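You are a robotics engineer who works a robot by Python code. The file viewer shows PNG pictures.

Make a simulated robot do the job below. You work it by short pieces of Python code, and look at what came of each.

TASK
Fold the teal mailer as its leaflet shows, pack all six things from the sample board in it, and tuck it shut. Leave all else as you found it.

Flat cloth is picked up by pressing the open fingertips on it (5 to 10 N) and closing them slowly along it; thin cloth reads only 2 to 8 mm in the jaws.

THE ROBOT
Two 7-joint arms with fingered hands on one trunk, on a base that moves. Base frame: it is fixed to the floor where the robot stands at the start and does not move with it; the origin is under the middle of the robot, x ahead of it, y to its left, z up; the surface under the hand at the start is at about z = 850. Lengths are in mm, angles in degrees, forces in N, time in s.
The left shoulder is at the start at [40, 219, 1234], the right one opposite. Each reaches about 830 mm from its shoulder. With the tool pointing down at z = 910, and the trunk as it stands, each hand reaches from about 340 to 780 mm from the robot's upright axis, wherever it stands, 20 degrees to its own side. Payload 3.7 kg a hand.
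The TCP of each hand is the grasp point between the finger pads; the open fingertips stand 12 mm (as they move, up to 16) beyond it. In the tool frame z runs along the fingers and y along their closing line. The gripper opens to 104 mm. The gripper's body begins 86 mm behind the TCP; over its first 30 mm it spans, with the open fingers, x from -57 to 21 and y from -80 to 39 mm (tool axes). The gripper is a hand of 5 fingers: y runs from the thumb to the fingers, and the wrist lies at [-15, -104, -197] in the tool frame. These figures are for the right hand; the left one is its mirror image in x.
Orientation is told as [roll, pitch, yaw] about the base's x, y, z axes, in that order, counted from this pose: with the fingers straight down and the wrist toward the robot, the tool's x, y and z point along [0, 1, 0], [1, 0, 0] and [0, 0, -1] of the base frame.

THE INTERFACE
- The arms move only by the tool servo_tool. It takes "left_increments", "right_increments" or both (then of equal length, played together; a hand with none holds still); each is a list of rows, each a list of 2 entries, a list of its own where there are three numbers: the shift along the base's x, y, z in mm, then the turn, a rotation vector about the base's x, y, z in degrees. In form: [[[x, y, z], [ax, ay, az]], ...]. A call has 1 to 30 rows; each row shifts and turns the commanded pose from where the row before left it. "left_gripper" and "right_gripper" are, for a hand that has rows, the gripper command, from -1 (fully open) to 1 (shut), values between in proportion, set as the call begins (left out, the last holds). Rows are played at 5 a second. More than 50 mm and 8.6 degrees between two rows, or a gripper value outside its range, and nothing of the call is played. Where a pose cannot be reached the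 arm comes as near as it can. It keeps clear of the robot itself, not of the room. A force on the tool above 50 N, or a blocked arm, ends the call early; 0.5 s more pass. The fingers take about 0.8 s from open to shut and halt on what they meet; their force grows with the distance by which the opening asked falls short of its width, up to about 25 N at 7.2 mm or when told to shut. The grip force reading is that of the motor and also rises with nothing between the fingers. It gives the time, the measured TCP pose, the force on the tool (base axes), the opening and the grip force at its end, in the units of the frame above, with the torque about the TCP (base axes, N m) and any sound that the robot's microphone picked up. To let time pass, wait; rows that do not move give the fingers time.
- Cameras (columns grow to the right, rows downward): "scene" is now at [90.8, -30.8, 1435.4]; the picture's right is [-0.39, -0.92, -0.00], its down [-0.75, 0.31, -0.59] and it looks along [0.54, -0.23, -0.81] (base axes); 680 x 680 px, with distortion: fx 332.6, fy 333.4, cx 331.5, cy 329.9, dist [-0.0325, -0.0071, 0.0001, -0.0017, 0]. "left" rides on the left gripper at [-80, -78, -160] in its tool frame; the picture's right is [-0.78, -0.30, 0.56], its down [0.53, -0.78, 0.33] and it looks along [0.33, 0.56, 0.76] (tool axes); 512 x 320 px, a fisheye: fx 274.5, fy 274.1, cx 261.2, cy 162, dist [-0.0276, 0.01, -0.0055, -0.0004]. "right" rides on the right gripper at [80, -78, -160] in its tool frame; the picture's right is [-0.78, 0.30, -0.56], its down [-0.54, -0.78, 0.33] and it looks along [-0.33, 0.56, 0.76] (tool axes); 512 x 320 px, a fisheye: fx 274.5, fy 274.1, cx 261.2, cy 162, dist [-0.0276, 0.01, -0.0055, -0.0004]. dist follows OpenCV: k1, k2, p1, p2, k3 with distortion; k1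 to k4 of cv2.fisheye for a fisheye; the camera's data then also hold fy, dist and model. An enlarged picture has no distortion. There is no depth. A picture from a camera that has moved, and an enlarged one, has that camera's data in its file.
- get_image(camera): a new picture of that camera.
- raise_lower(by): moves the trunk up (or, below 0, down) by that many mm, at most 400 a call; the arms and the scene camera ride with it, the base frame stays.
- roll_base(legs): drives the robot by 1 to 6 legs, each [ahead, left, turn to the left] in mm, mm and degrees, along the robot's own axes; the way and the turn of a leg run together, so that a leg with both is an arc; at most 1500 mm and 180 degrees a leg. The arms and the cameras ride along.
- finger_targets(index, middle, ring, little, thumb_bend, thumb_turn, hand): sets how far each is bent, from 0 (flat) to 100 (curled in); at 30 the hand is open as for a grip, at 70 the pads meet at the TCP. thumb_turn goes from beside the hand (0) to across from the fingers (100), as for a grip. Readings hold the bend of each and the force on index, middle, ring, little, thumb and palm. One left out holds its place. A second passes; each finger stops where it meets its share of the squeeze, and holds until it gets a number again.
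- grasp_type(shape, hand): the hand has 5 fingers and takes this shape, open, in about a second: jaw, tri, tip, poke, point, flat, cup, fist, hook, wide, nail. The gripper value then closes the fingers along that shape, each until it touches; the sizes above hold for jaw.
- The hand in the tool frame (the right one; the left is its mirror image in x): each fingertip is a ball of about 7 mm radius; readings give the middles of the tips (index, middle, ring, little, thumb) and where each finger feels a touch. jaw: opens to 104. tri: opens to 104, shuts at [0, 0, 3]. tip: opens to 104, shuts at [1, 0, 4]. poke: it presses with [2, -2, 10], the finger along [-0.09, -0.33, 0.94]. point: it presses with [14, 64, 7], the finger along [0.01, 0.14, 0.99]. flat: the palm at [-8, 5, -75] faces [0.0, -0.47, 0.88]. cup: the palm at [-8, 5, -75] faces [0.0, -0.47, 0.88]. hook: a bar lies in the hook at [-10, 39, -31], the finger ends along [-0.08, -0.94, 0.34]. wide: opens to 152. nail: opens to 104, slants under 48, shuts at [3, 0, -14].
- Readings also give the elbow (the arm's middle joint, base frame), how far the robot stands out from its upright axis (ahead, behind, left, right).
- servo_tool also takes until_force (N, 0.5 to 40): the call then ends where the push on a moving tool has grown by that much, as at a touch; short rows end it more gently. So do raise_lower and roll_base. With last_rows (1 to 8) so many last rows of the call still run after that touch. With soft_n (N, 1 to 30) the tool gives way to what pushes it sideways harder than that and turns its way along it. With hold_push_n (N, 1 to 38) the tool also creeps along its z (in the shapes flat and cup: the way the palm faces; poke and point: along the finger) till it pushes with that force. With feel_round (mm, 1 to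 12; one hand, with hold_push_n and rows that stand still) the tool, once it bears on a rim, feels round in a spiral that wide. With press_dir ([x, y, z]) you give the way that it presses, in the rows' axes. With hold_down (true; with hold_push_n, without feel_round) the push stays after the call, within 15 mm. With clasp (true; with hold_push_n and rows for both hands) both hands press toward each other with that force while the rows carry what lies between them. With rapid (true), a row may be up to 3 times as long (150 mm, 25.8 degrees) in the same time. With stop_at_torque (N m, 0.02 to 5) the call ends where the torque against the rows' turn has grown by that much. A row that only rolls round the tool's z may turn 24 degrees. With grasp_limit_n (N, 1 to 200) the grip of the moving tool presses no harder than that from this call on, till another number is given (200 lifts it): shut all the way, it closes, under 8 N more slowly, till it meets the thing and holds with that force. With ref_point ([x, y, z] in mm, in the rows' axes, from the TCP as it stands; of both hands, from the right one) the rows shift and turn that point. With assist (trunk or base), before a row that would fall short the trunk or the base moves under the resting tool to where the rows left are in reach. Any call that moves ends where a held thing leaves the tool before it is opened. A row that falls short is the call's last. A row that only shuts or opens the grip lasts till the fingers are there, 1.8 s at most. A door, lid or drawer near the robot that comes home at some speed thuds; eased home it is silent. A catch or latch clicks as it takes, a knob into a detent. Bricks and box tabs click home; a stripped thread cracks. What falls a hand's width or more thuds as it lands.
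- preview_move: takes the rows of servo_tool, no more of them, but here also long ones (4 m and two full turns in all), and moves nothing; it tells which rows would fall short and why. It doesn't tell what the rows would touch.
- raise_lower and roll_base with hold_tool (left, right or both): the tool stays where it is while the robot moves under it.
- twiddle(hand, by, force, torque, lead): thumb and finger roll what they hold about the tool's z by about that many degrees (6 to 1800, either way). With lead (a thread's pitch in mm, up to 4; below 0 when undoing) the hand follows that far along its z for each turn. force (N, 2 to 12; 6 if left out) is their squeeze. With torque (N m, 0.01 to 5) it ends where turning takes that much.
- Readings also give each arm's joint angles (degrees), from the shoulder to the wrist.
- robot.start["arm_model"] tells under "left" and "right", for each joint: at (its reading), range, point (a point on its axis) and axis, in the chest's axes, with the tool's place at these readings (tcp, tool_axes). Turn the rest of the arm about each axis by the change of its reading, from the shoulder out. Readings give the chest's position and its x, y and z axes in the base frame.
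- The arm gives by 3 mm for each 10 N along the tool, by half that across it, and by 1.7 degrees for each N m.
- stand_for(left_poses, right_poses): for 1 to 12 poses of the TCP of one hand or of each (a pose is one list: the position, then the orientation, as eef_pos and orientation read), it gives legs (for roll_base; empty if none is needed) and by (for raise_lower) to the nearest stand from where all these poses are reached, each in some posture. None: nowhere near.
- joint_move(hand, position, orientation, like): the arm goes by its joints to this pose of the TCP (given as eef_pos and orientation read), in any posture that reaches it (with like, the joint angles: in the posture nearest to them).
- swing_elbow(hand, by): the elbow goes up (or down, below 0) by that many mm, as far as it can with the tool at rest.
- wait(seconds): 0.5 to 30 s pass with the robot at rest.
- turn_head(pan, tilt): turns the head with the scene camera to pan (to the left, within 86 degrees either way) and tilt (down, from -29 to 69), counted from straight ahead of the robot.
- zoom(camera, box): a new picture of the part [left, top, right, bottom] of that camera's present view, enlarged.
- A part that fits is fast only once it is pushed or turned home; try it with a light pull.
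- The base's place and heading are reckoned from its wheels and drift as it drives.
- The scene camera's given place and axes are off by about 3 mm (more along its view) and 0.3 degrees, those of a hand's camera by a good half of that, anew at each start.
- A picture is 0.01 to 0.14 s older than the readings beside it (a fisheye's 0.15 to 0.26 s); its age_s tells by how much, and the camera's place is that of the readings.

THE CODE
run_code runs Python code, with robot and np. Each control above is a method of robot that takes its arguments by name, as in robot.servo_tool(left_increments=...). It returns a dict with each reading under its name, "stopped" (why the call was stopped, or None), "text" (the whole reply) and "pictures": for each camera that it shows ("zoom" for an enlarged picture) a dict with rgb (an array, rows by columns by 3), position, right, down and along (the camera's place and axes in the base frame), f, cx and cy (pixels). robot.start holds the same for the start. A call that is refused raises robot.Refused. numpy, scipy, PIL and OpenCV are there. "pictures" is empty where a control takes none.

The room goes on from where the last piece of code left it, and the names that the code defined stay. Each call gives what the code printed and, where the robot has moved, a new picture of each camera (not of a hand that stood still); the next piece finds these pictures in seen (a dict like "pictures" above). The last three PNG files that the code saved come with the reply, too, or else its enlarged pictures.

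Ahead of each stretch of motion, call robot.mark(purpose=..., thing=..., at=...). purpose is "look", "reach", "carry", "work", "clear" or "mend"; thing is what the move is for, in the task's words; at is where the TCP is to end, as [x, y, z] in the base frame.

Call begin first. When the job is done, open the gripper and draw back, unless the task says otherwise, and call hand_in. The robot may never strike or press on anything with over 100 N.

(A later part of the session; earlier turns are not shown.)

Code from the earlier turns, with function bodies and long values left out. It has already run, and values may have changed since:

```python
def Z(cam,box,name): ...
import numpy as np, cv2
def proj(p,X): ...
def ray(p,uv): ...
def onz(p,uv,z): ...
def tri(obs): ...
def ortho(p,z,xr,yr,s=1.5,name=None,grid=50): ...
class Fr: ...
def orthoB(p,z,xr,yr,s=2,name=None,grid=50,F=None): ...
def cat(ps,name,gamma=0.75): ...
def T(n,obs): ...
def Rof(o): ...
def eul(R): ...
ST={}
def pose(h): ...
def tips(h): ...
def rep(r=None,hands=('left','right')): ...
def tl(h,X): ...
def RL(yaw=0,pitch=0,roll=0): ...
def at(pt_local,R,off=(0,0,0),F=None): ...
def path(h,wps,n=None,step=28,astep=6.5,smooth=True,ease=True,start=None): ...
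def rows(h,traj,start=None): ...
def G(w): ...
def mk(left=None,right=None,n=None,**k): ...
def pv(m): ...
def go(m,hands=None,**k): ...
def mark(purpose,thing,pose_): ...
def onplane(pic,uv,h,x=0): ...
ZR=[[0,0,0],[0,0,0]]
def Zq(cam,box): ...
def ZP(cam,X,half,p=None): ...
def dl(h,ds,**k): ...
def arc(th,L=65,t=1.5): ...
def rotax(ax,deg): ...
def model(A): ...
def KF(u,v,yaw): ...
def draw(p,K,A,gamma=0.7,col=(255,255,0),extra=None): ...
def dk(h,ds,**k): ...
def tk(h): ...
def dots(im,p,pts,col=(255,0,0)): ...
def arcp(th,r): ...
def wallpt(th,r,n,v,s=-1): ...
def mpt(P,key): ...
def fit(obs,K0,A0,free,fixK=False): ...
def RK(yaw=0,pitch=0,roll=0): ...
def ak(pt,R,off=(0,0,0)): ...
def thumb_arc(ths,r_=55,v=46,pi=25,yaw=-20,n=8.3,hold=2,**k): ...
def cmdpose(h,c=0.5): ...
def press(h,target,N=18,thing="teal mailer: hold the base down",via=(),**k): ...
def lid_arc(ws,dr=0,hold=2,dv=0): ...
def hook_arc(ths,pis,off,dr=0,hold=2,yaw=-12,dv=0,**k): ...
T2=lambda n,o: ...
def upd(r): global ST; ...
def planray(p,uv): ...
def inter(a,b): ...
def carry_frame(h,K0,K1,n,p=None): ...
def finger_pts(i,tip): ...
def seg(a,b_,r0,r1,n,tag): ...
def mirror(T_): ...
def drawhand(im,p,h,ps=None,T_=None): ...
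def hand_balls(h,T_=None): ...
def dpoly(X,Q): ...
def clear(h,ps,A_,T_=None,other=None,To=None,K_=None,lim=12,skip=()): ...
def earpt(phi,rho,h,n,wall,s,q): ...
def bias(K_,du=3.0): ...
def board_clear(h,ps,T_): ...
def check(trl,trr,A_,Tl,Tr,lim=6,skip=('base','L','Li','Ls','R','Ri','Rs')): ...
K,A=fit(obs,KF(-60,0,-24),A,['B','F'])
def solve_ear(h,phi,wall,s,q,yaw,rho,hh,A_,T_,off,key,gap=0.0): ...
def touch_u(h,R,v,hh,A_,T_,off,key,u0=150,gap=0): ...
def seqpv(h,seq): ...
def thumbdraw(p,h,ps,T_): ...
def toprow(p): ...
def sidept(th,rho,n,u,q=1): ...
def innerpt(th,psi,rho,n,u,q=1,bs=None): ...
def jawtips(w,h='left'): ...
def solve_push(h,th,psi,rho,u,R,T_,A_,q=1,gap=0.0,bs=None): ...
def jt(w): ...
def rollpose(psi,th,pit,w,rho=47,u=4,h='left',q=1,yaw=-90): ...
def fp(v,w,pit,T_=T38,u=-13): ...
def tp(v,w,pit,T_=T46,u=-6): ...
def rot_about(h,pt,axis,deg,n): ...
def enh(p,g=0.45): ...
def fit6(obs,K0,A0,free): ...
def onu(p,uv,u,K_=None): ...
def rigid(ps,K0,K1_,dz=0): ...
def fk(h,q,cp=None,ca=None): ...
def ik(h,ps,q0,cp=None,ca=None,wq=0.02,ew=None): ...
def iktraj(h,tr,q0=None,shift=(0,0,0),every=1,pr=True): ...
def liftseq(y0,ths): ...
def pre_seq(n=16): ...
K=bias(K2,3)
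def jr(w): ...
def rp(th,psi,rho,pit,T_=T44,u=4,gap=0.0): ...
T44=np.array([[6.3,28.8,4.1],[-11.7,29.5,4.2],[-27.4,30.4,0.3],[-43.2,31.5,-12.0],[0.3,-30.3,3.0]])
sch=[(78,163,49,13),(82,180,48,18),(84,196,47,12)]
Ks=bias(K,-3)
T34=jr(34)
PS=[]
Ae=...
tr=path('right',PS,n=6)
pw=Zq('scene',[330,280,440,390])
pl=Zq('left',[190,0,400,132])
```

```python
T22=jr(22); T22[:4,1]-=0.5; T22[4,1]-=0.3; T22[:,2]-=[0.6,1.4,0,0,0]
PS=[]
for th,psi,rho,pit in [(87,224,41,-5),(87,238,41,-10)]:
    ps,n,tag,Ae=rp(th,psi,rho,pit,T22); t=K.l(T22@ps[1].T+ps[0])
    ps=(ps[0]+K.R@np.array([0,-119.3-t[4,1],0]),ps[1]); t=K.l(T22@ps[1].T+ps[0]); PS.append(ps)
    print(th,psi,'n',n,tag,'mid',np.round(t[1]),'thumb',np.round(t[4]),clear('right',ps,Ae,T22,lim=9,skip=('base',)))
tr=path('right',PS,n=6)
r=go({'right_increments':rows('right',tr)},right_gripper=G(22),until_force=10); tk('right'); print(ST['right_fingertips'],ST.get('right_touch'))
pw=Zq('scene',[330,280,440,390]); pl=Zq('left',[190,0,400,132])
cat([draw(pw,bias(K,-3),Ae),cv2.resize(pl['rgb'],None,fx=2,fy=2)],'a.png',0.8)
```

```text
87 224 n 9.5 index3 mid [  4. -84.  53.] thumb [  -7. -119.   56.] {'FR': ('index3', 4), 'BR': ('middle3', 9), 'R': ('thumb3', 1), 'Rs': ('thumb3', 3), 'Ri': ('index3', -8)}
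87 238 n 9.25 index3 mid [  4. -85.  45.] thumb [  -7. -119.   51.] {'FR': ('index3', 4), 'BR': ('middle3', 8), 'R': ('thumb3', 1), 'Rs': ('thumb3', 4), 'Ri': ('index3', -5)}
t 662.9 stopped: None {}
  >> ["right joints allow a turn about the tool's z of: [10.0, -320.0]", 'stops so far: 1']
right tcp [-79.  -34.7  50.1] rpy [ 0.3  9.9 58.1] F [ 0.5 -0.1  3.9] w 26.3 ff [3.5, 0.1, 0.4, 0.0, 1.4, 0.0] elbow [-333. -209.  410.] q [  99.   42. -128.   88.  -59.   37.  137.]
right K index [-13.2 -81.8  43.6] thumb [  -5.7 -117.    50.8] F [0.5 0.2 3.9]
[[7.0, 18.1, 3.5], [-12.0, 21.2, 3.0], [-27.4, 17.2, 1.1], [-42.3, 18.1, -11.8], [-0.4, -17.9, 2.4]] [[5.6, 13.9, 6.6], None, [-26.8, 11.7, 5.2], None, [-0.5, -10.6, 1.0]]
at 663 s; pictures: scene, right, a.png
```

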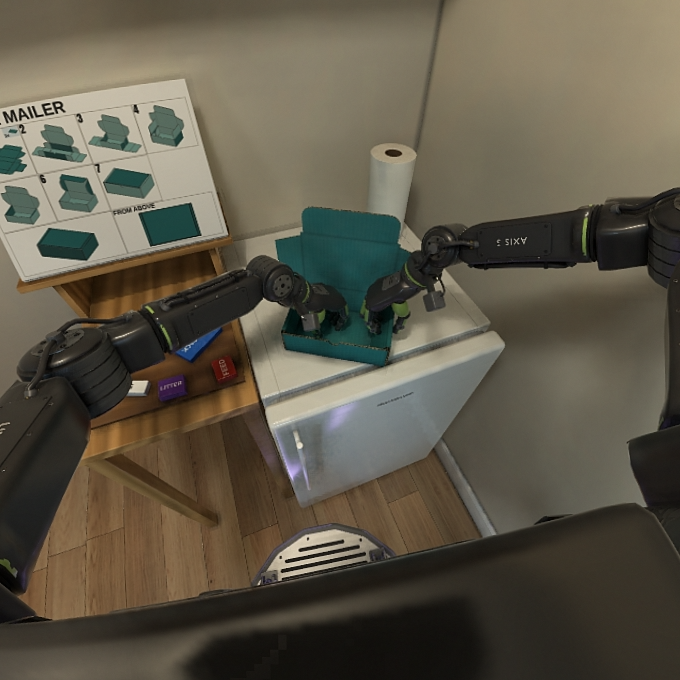

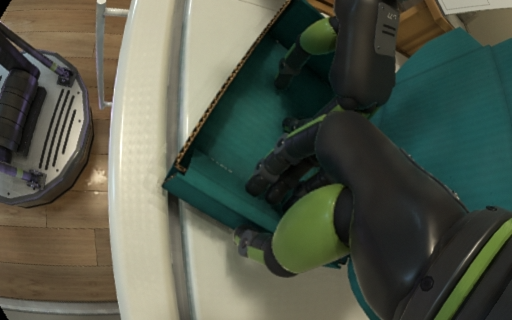

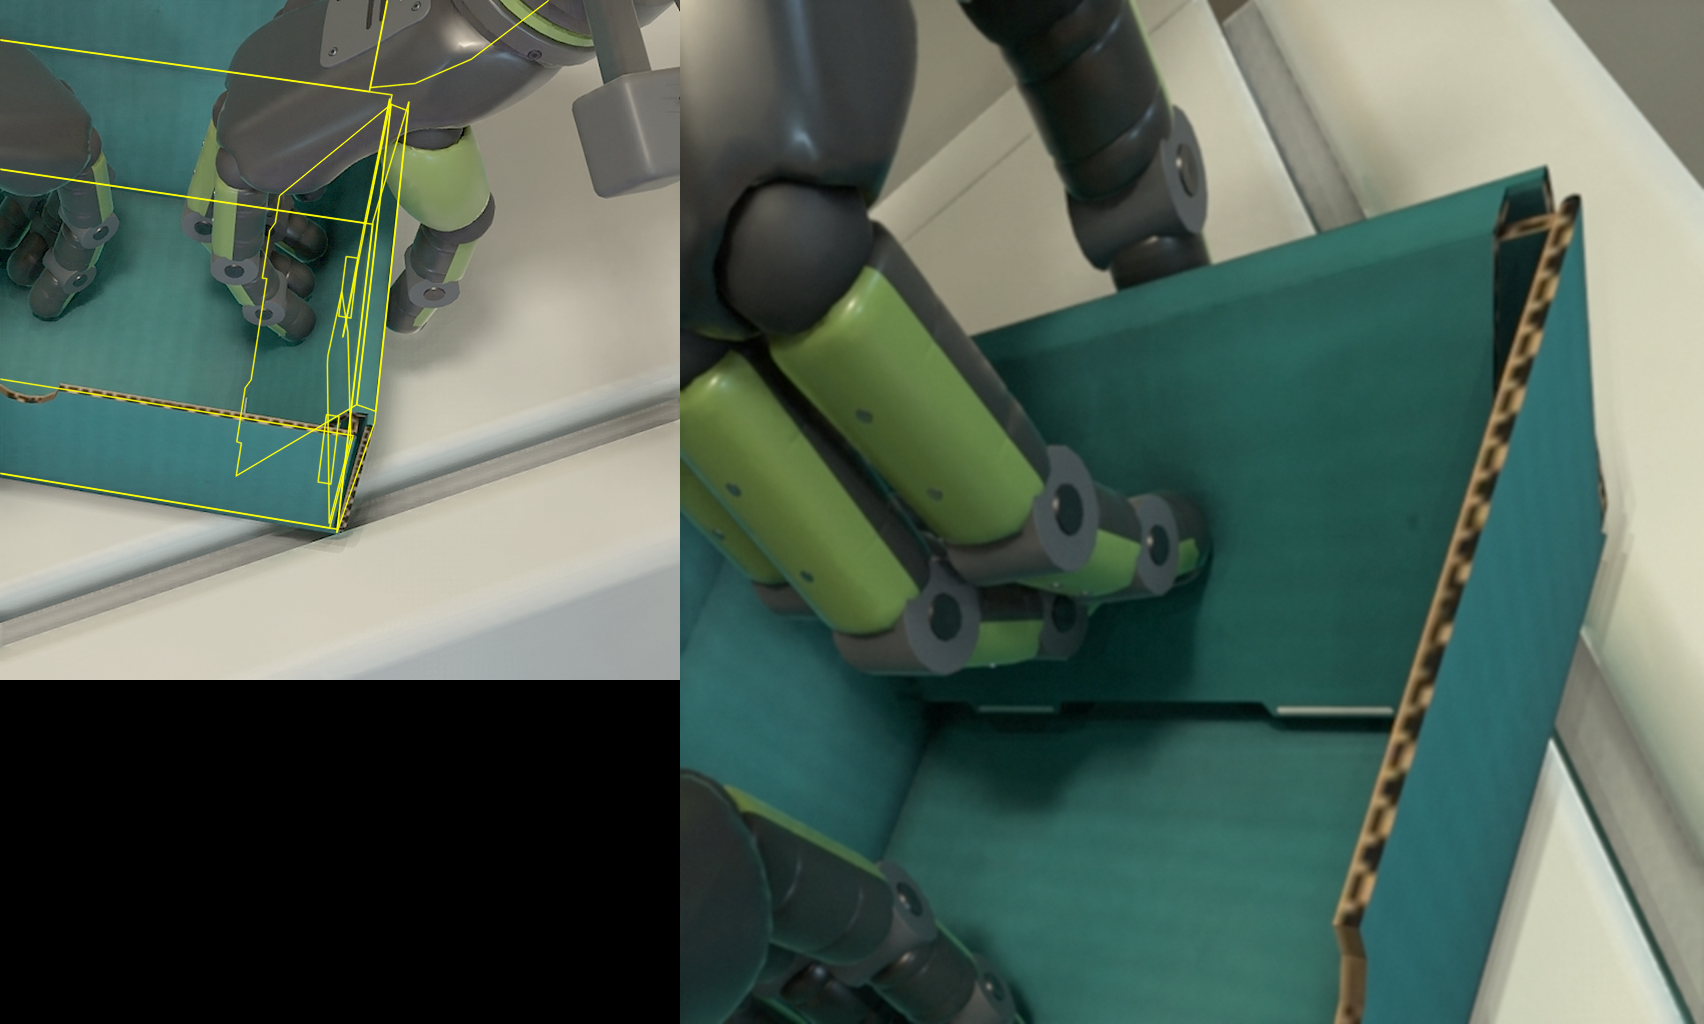

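```python
tgt=ak((-7,-105.5,36),RK(90,-3))
tr=path('right',[tgt],n=6)
r=go({'right_increments':rows('right',tr)+[ZR]*2},right_gripper=1,grasp_limit_n=7.5,until_force=16); tk('right'); print(ST['right_fingertips'],ST.get('right_touch'))
pw=Zq('scene',[330,280,440,390]); pl=Zq('left',[190,0,400,132])
Ae=dict(A,R=90,Rs=90,Ri=90)
cat([pw,cv2.resize(pl['rgb'],None,fx=2,fy=2)],'a.png',0.7)
```

```text
t 664.8 stopped: None {}
  >> ["right joints allow a turn about the tool's z of: [10.0, -320.0]", 'stops so far: 1']
right tcp [-81.  -37.8  43.8] rpy [-0.7  2.7 58. ] F [ 2.1  3.6 14.2] w 20.1 ff [8.2, 1.8, 2.5, 0.0, 4.5, 0.1] elbow [-357. -229.  393.] q [  94.   48. -123.   89.  -56.   33.  128.]
right K index [-11.8 -88.1  40.1] thumb [  -6.8 -115.8   43.3] F [-0.1  4.1 14.2]
[[5.7, 14.8, 2.9], [-10.3, 15.7, 3.2], [-26.3, 15.8, -0.3], [-41.8, 13.4, -12.6], [0.7, -13.0, 1.1]] [[5.6, 10.5, 5.3], [-11.1, 10.8, 5.3], [-27.6, 9.0, 1.7], None, [0.2, -7.7, 2.2]]
at 665 s; pictures: scene, right, a.png
```

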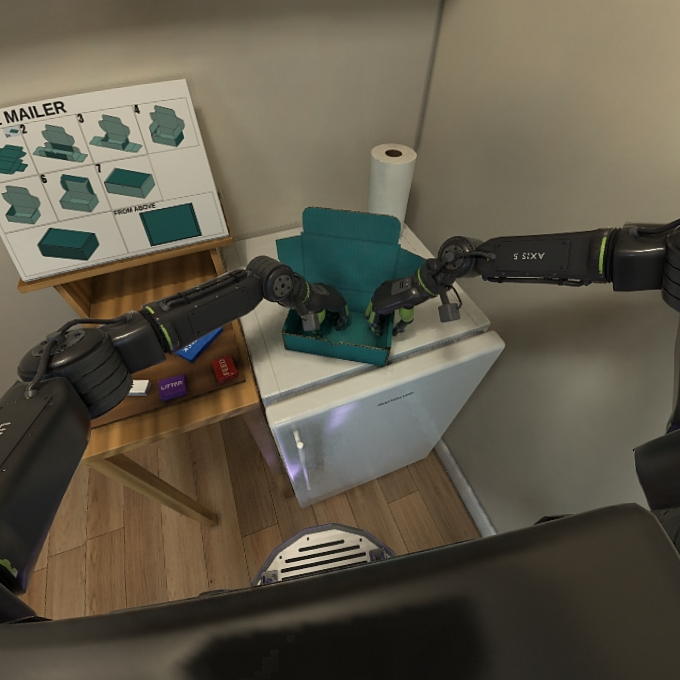

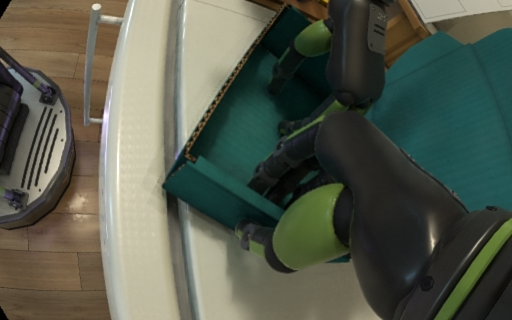

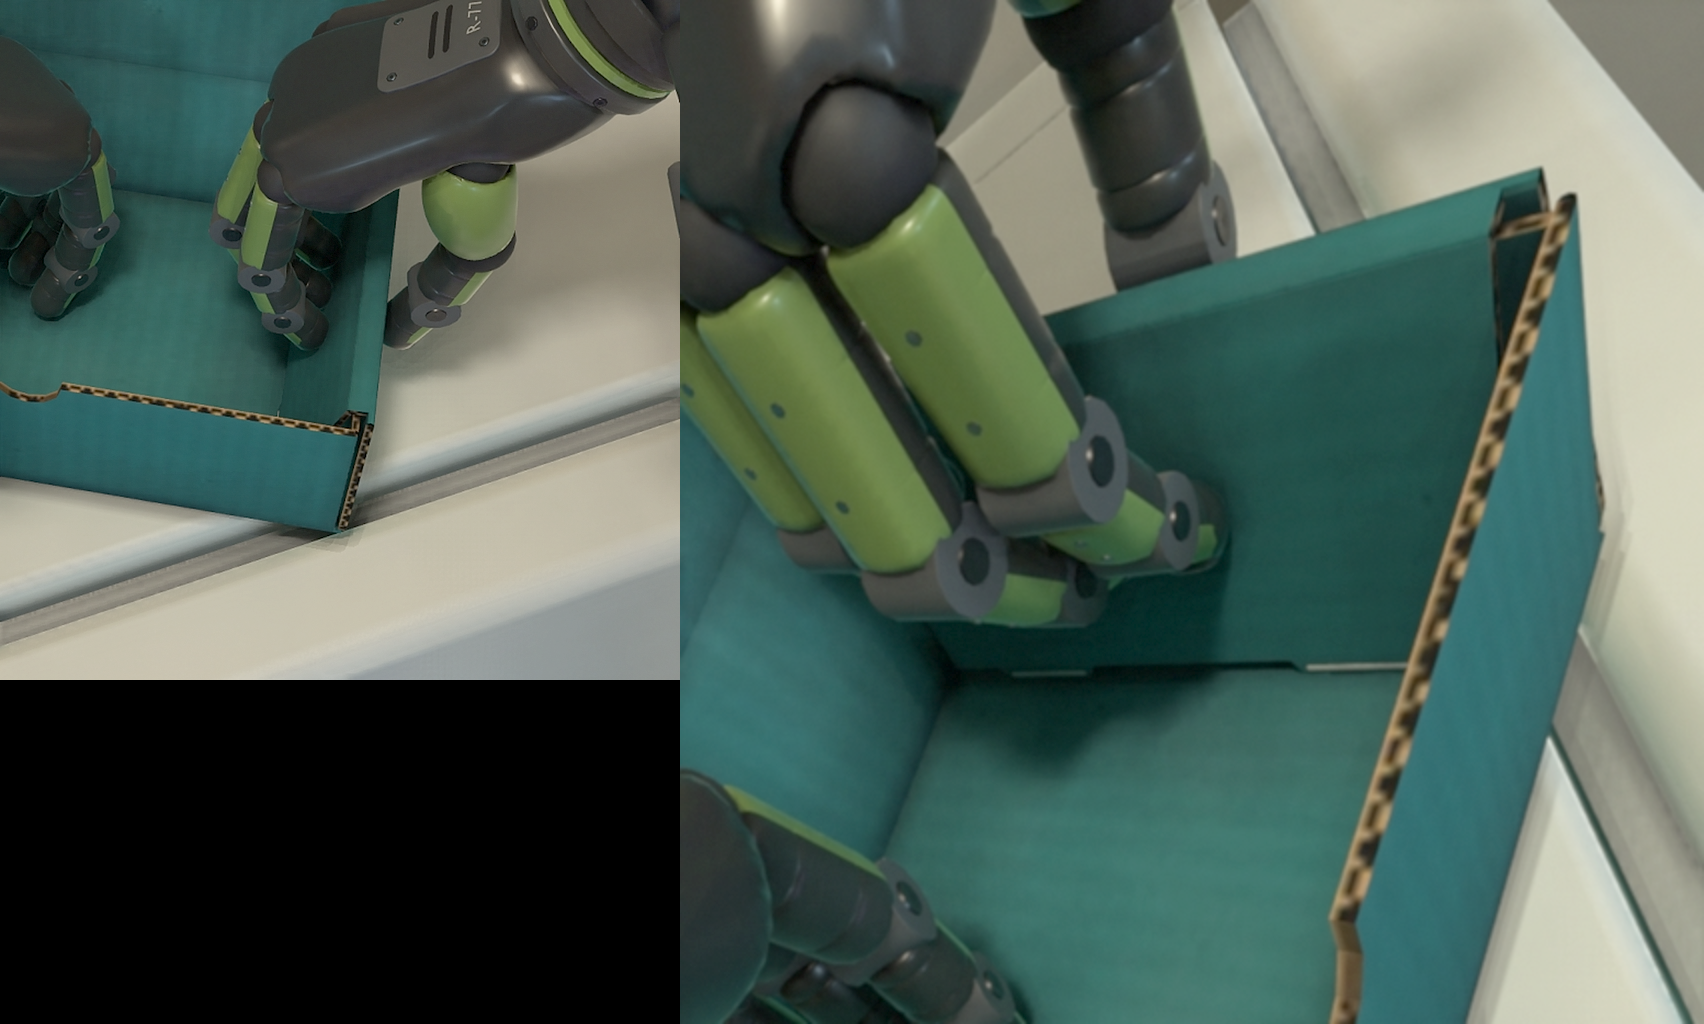

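```python
r=dk('right',[(0,0,2.0),(0,0,2.0),(0,0,0),(0,0,0),(0,0,0)],right_gripper=1,grasp_limit_n=20); tk('right'); print(ST['right_fingertips'],ST.get('right_touch'))
pw=Zq('scene',[330,280,440,390]); pl=Zq('left',[190,0,400,132])
cat([pw,cv2.resize(pl['rgb'],None,fx=2,fy=2)],'a.png',0.7)
```

```text
t 665.8 stopped: None {}
  >> ["right joints allow a turn about the tool's z of: [10.0, -320.0]", 'stops so far: 1']
right tcp [-82.7 -38.5  44.6] rpy [-0.6  2.5 58. ] F [3.9 4.4 9.5] w 16.9 ff [14.7, 5.3, 2.6, 0.0, 14.7, 0.0] elbow [-356. -231.  391.] q [  94.   48. -123.   89.  -56.   33.  128.]
right K index [-13.  -89.5  41. ] thumb [  -6.3 -116.    43.4] F [0.9 5.8 9.5]
[[5.7, 14.8, 2.9], [-10.3, 15.7, 3.2], [-27.5, 15.1, 0.1], [-42.0, 12.4, -11.7], [-1.0, -11.7, 1.7]] [[6.9, 11.5, 5.3], [-12.5, 10.8, 5.8], [-27.5, 9.6, 2.0], None, [0.4, -6.7, 1.1]]
at 666 s; pictures: scene, right, a.png
```

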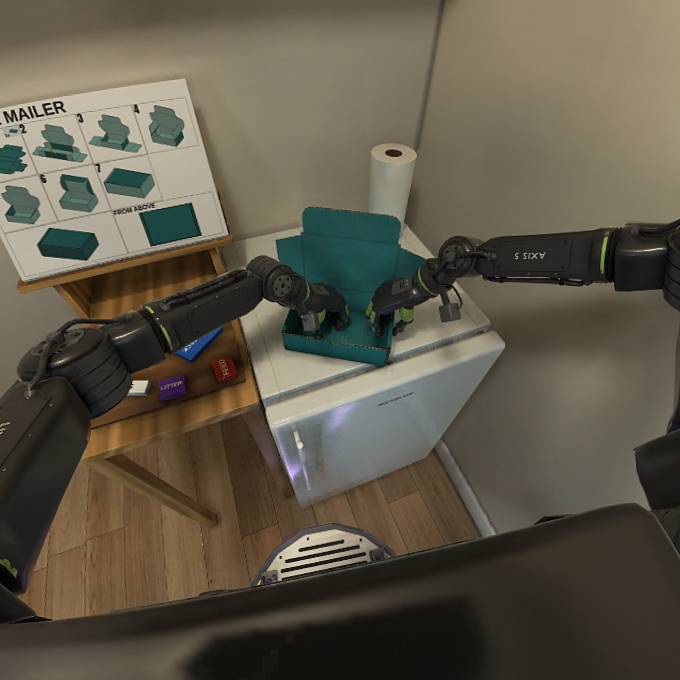

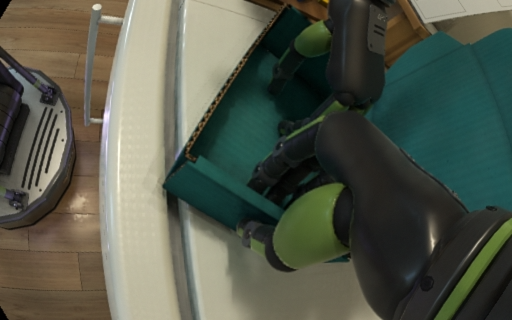

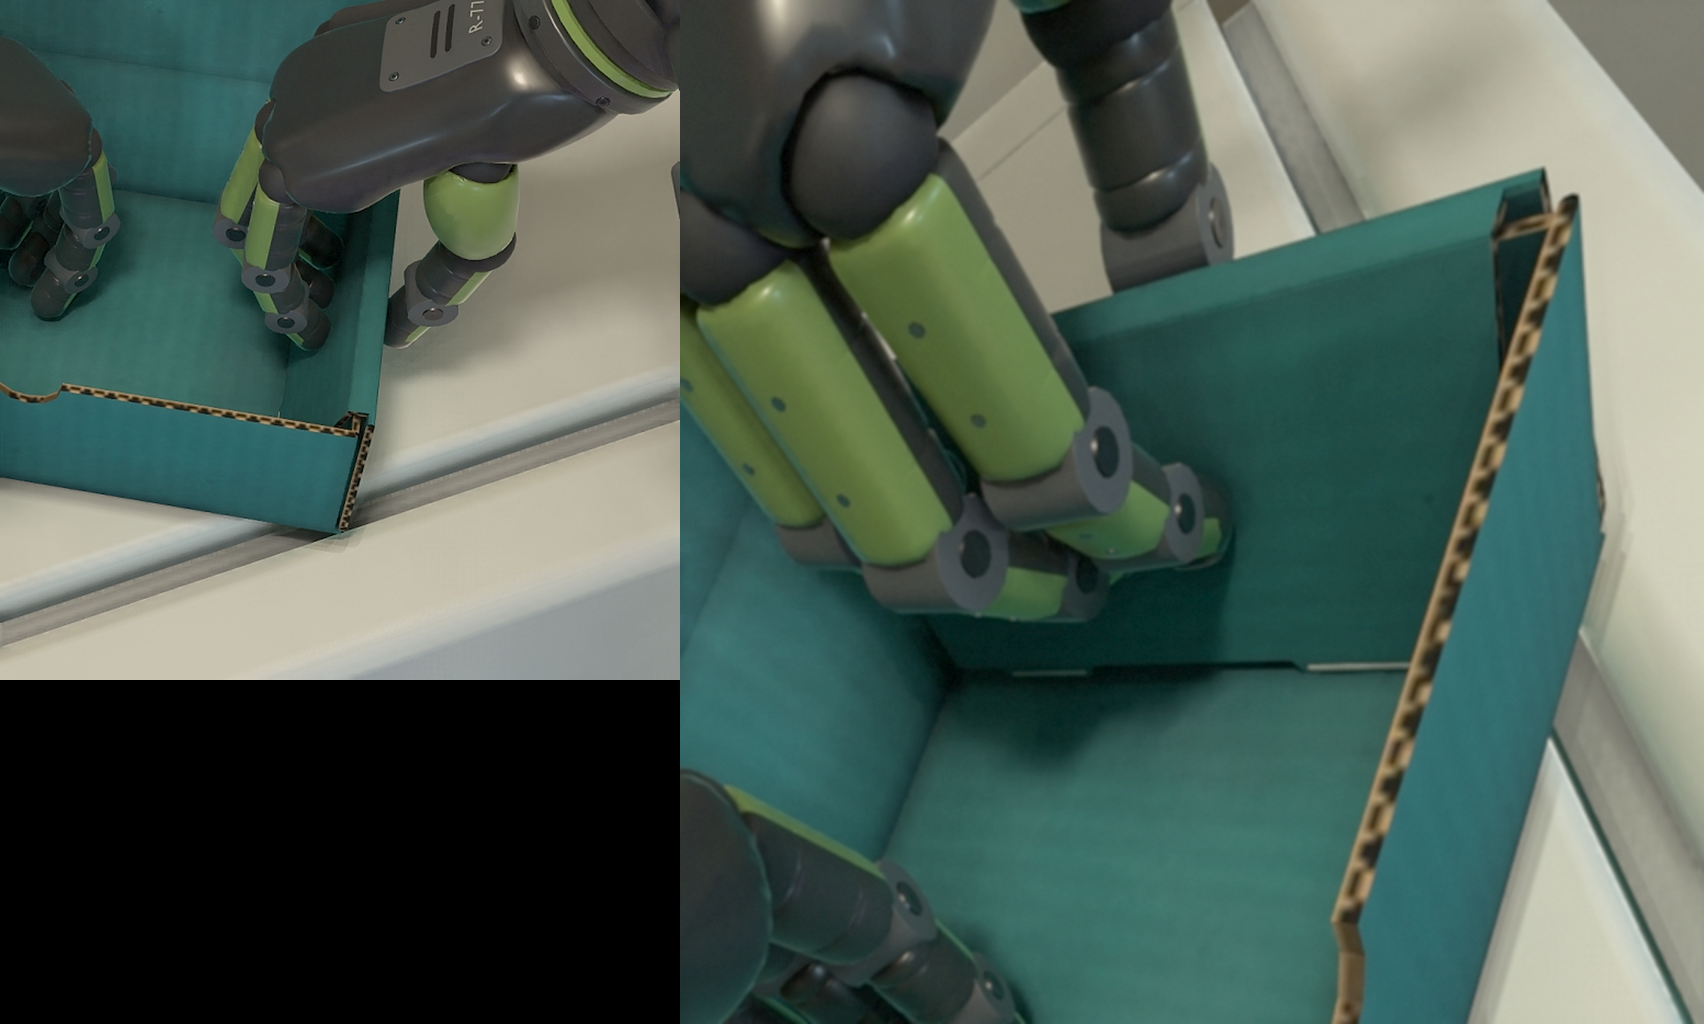

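```python
ax=K.R@np.array([1.,0,0])
rw=[[[float(x) for x in K.R@np.array([0,-0.2,1.0])],[float(x) for x in ax*1.6]]]*5+[ZR]*2
r=go({'right_increments':rw},right_gripper=1,grasp_limit_n=20); tk('right'); print(ST['right_fingertips'],ST.get('right_touch'))
pw=Zq('scene',[330,280,440,390]); pl=Zq('left',[190,0,400,132])
cat([pw,cv2.resize(pl['rgb'],None,fx=2,fy=2)],'a.png',0.7)
```

```text
t 667.3 stopped: None {}
  >> ["right joints allow a turn about the tool's z of: [20.0, -320.0]", 'stops so far: 1']
right tcp [-84.4 -40.3  45.4] rpy [ 0.1 -4.8 58.4] F [2.6 3.3 1.3] w 15.2 ff [10.9, 4.3, 2.9, 0.6, 14.3, 0.0] elbow [-380. -244.  372.] q [  87.   53. -115.   89.  -49.   33.  117.]
right K index [-13.9 -91.   42.9] thumb [  -9.2 -118.3   42.2] F [0.5 4.1 1.3]
[[6.0, 15.4, 3.8], [-11.0, 16.0, 3.4], [-26.9, 14.7, 0.8], [-42.4, 11.7, -13.2], [1.5, -11.9, 2.2]] [[6.0, 10.8, 5.4], [-10.8, 10.0, 5.0], [-27.1, 10.4, 2.0], [-42.0, 6.6, -11.5], [-0.2, -5.3, 2.4]]
at 667 s; pictures: scene, right, a.png
```

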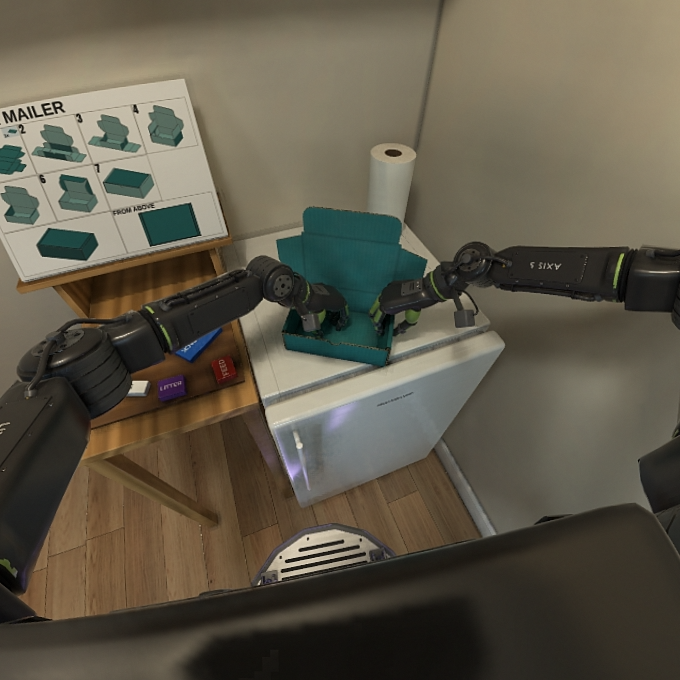

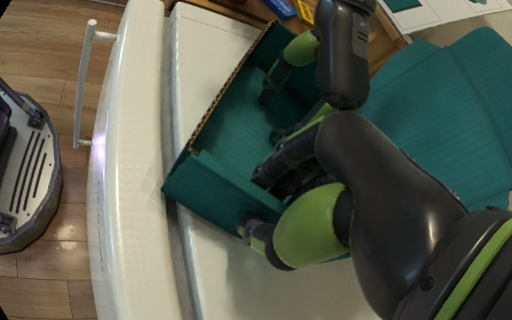

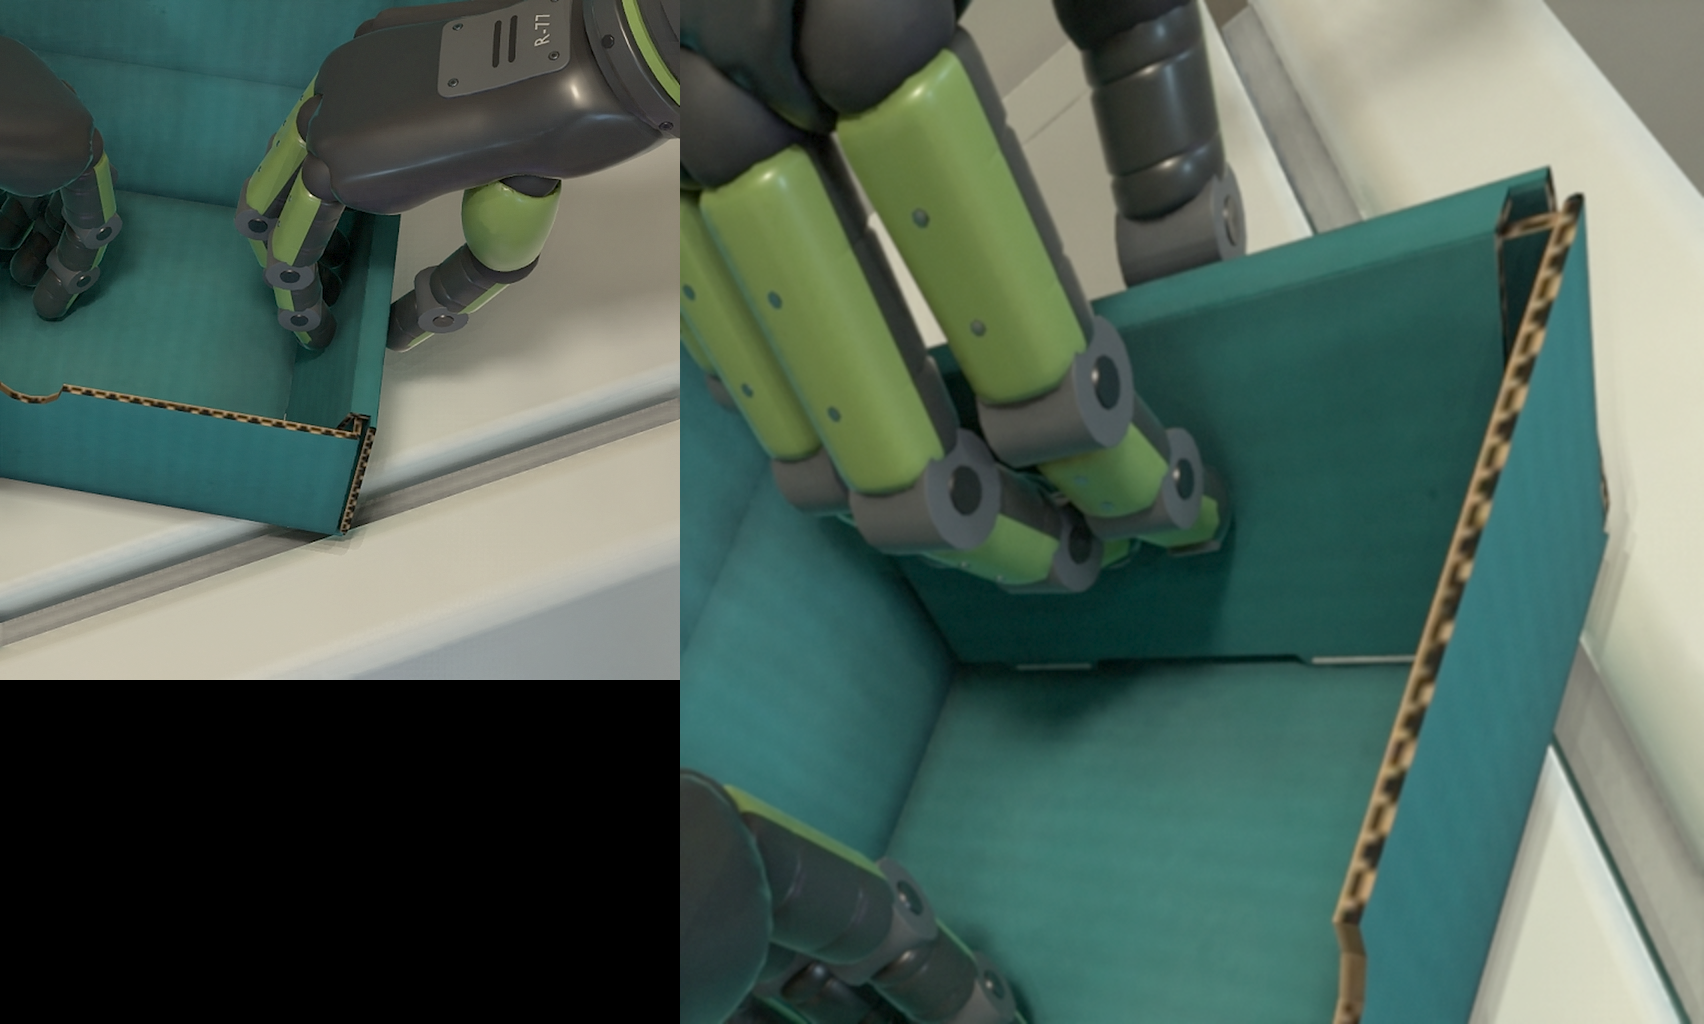

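```python
p1=Zq('left',[240,60,350,110]); p2=Zq('left',[335,10,399,50]); p3=Zq('scene',[370,335,405,370])
im=np.clip((p1['rgb']/255.)**0.55*255,0,255).astype(np.uint8); print(im.shape)
cat([cv2.resize(p1['rgb'],None,fx=3,fy=3,interpolation=cv2.INTER_CUBIC)],'a.png',0.55)
cat([cv2.resize(p2['rgb'],None,fx=2,fy=2,interpolation=cv2.INTER_CUBIC),p3],'b.png',0.55)
print(ST['right_moment'],ST['right_bend'])
```

```text
(512, 512, 3)
[0.04, -0.01, 0.12] [64.0, 63.0, 64.0, 68.0, 65.0, 100.0]
at 667 s; pictures: a.png, b.png
```

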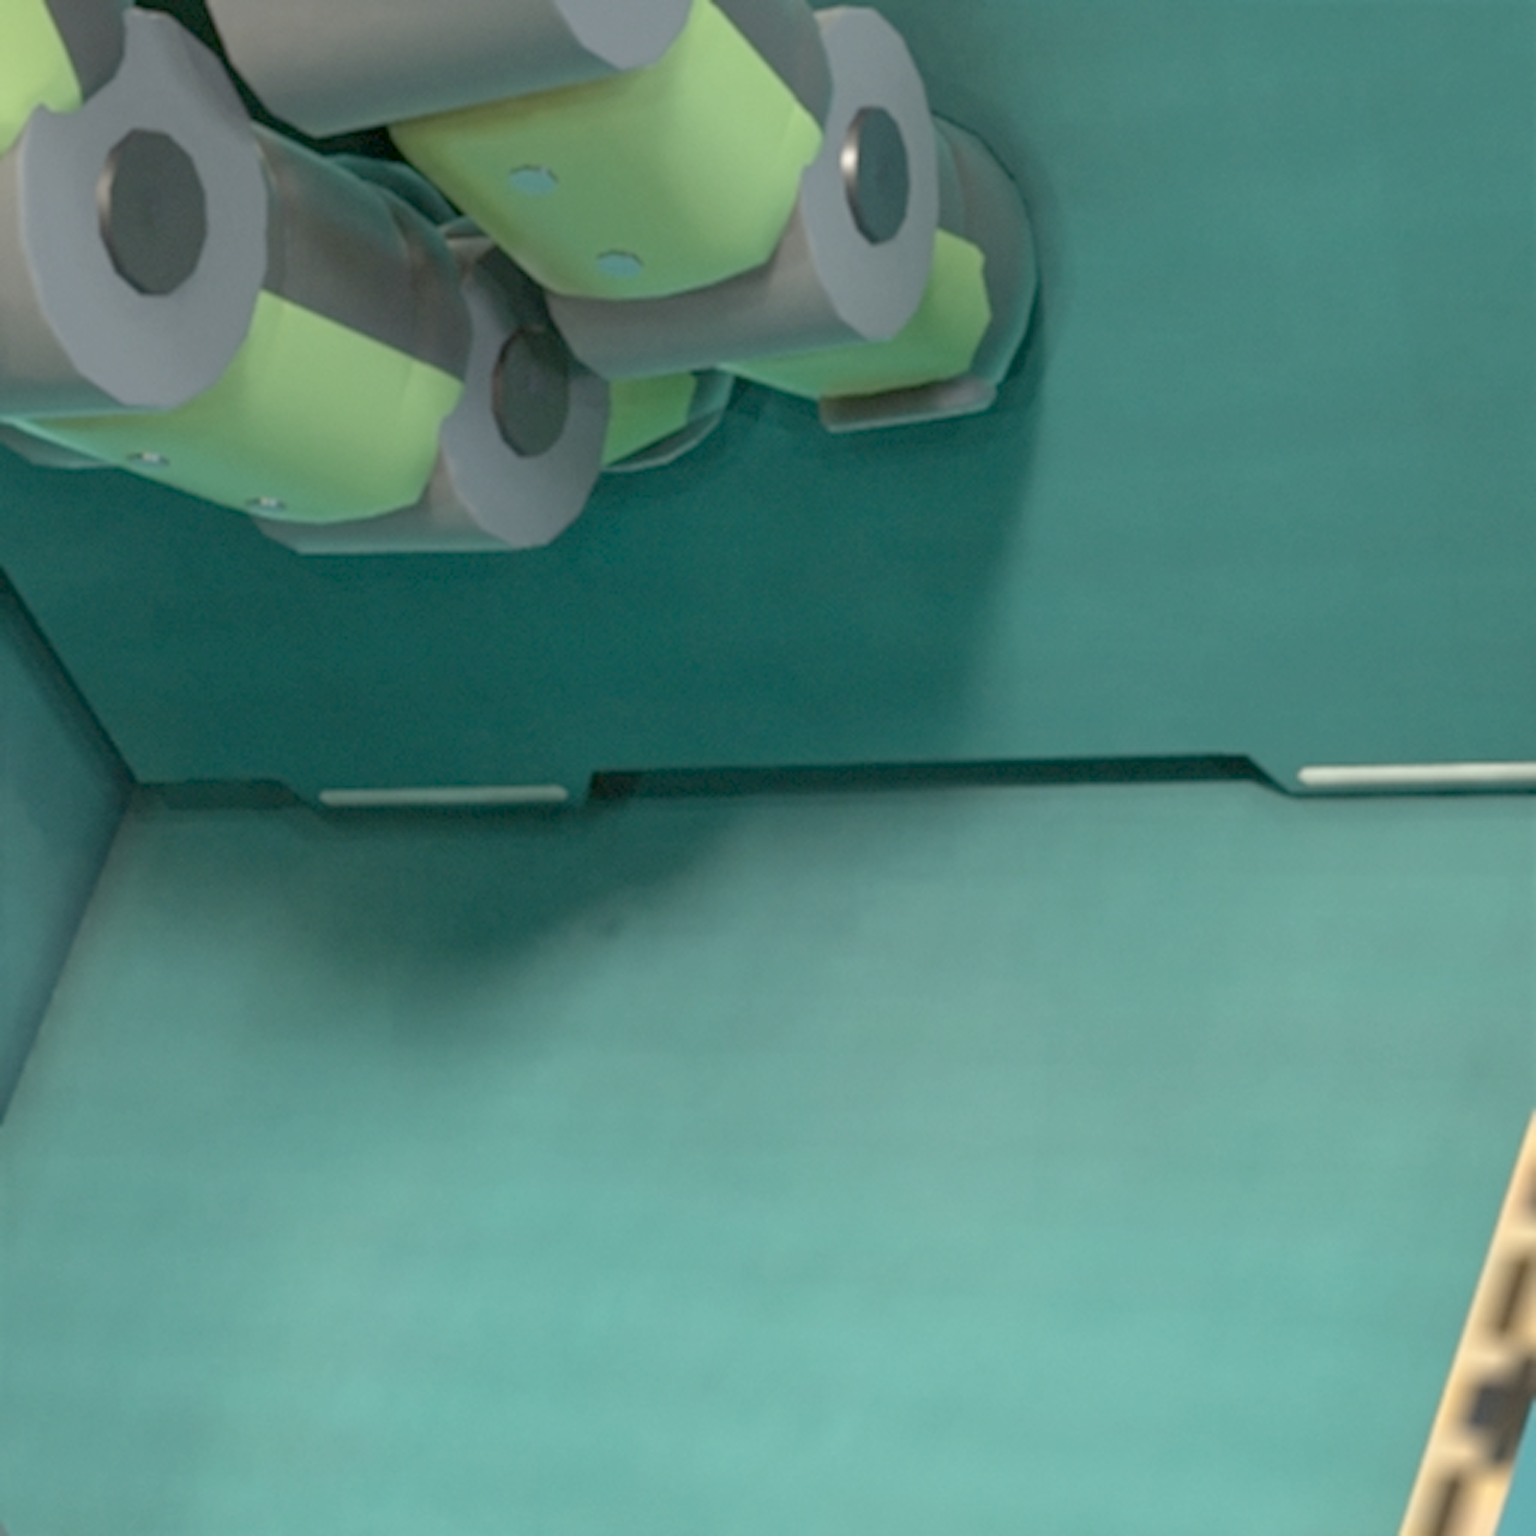

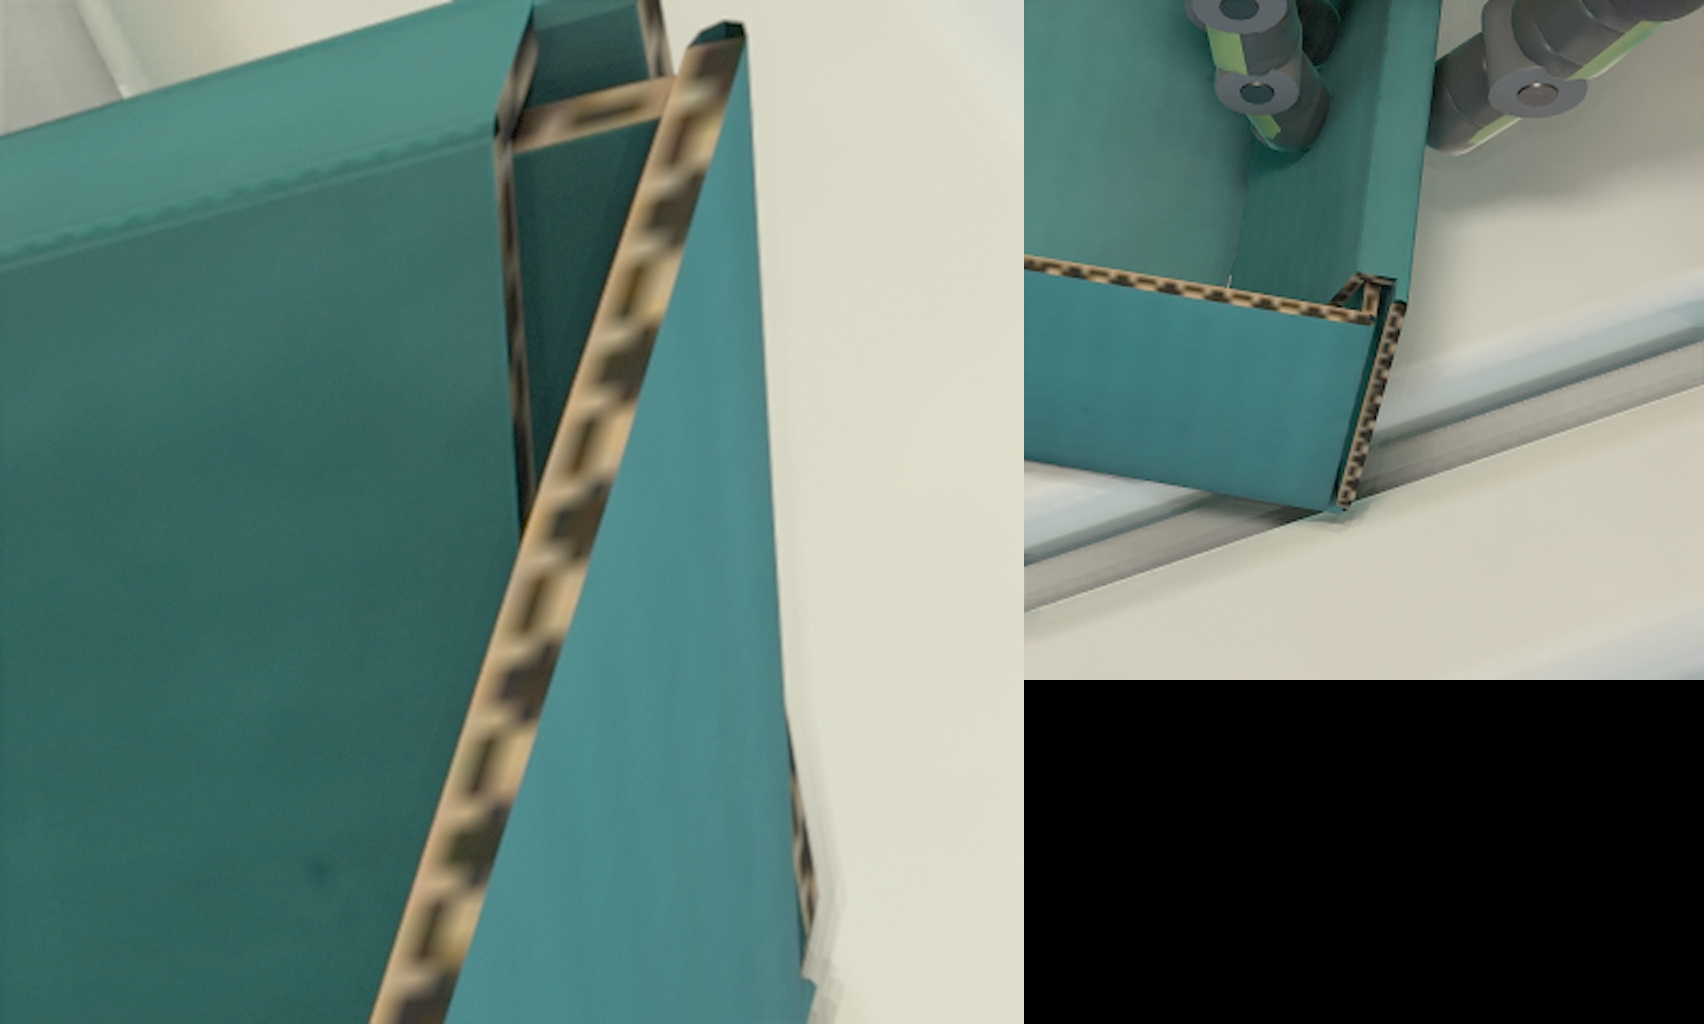

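```python
rw=[[[float(x) for x in K.R@np.array([0,0,0.7])],[float(x) for x in ax*1.6]]]*5+[ZR]*2
r=go({'right_increments':rw},right_gripper=1,grasp_limit_n=200); tk('right'); print(ST['right_fingertips'],ST.get('right_touch'),ST['right_moment']); tk('left')
pw=Zq('scene',[330,280,440,390]); pl=Zq('left',[190,0,400,132])
cat([pw,cv2.resize(pl['rgb'],None,fx=2,fy=2)],'a.png',0.7)
```

```text
t 669.0 stopped: None {}
  >> ["right joints allow a turn about the tool's z of: [30.0, -350.0]", 'stops so far: 1']
right tcp [-87.  -40.9  46.2] rpy [  0.  -12.5  58.1] F [-0.6  1.5 -0.4] w 9.8 ff [11.8, 3.8, 1.8, 3.4, 19.1, 0.0] elbow [-402. -250.  344.] q [  79.   57. -107.   88.  -41.   33.  105.]
right K index [-13.8 -97.9  43.5] thumb [ -10.  -116.4   43.2] F [-1.3  1.  -0.4]
[[4.2, 9.8, 4.9], [-11.1, 10.4, 3.5], [-26.6, 11.6, 0.1], [-42.7, 13.2, -12.7], [0.4, -8.3, 1.2]] [[4.3, 7.0, 2.8], [-11.0, 5.6, 2.6], [-27.1, 6.8, -1.3], [-43.0, 9.1, -13.3], [0.4, -3.0, 2.2]] [-0.04, 0.05, 0.22]
left K index [ 6.7  5.  10.9] thumb [-20.   41.2  12. ] F [-1.2 -0.9 17.6]
at 669 s; pictures: scene, right, a.png
```

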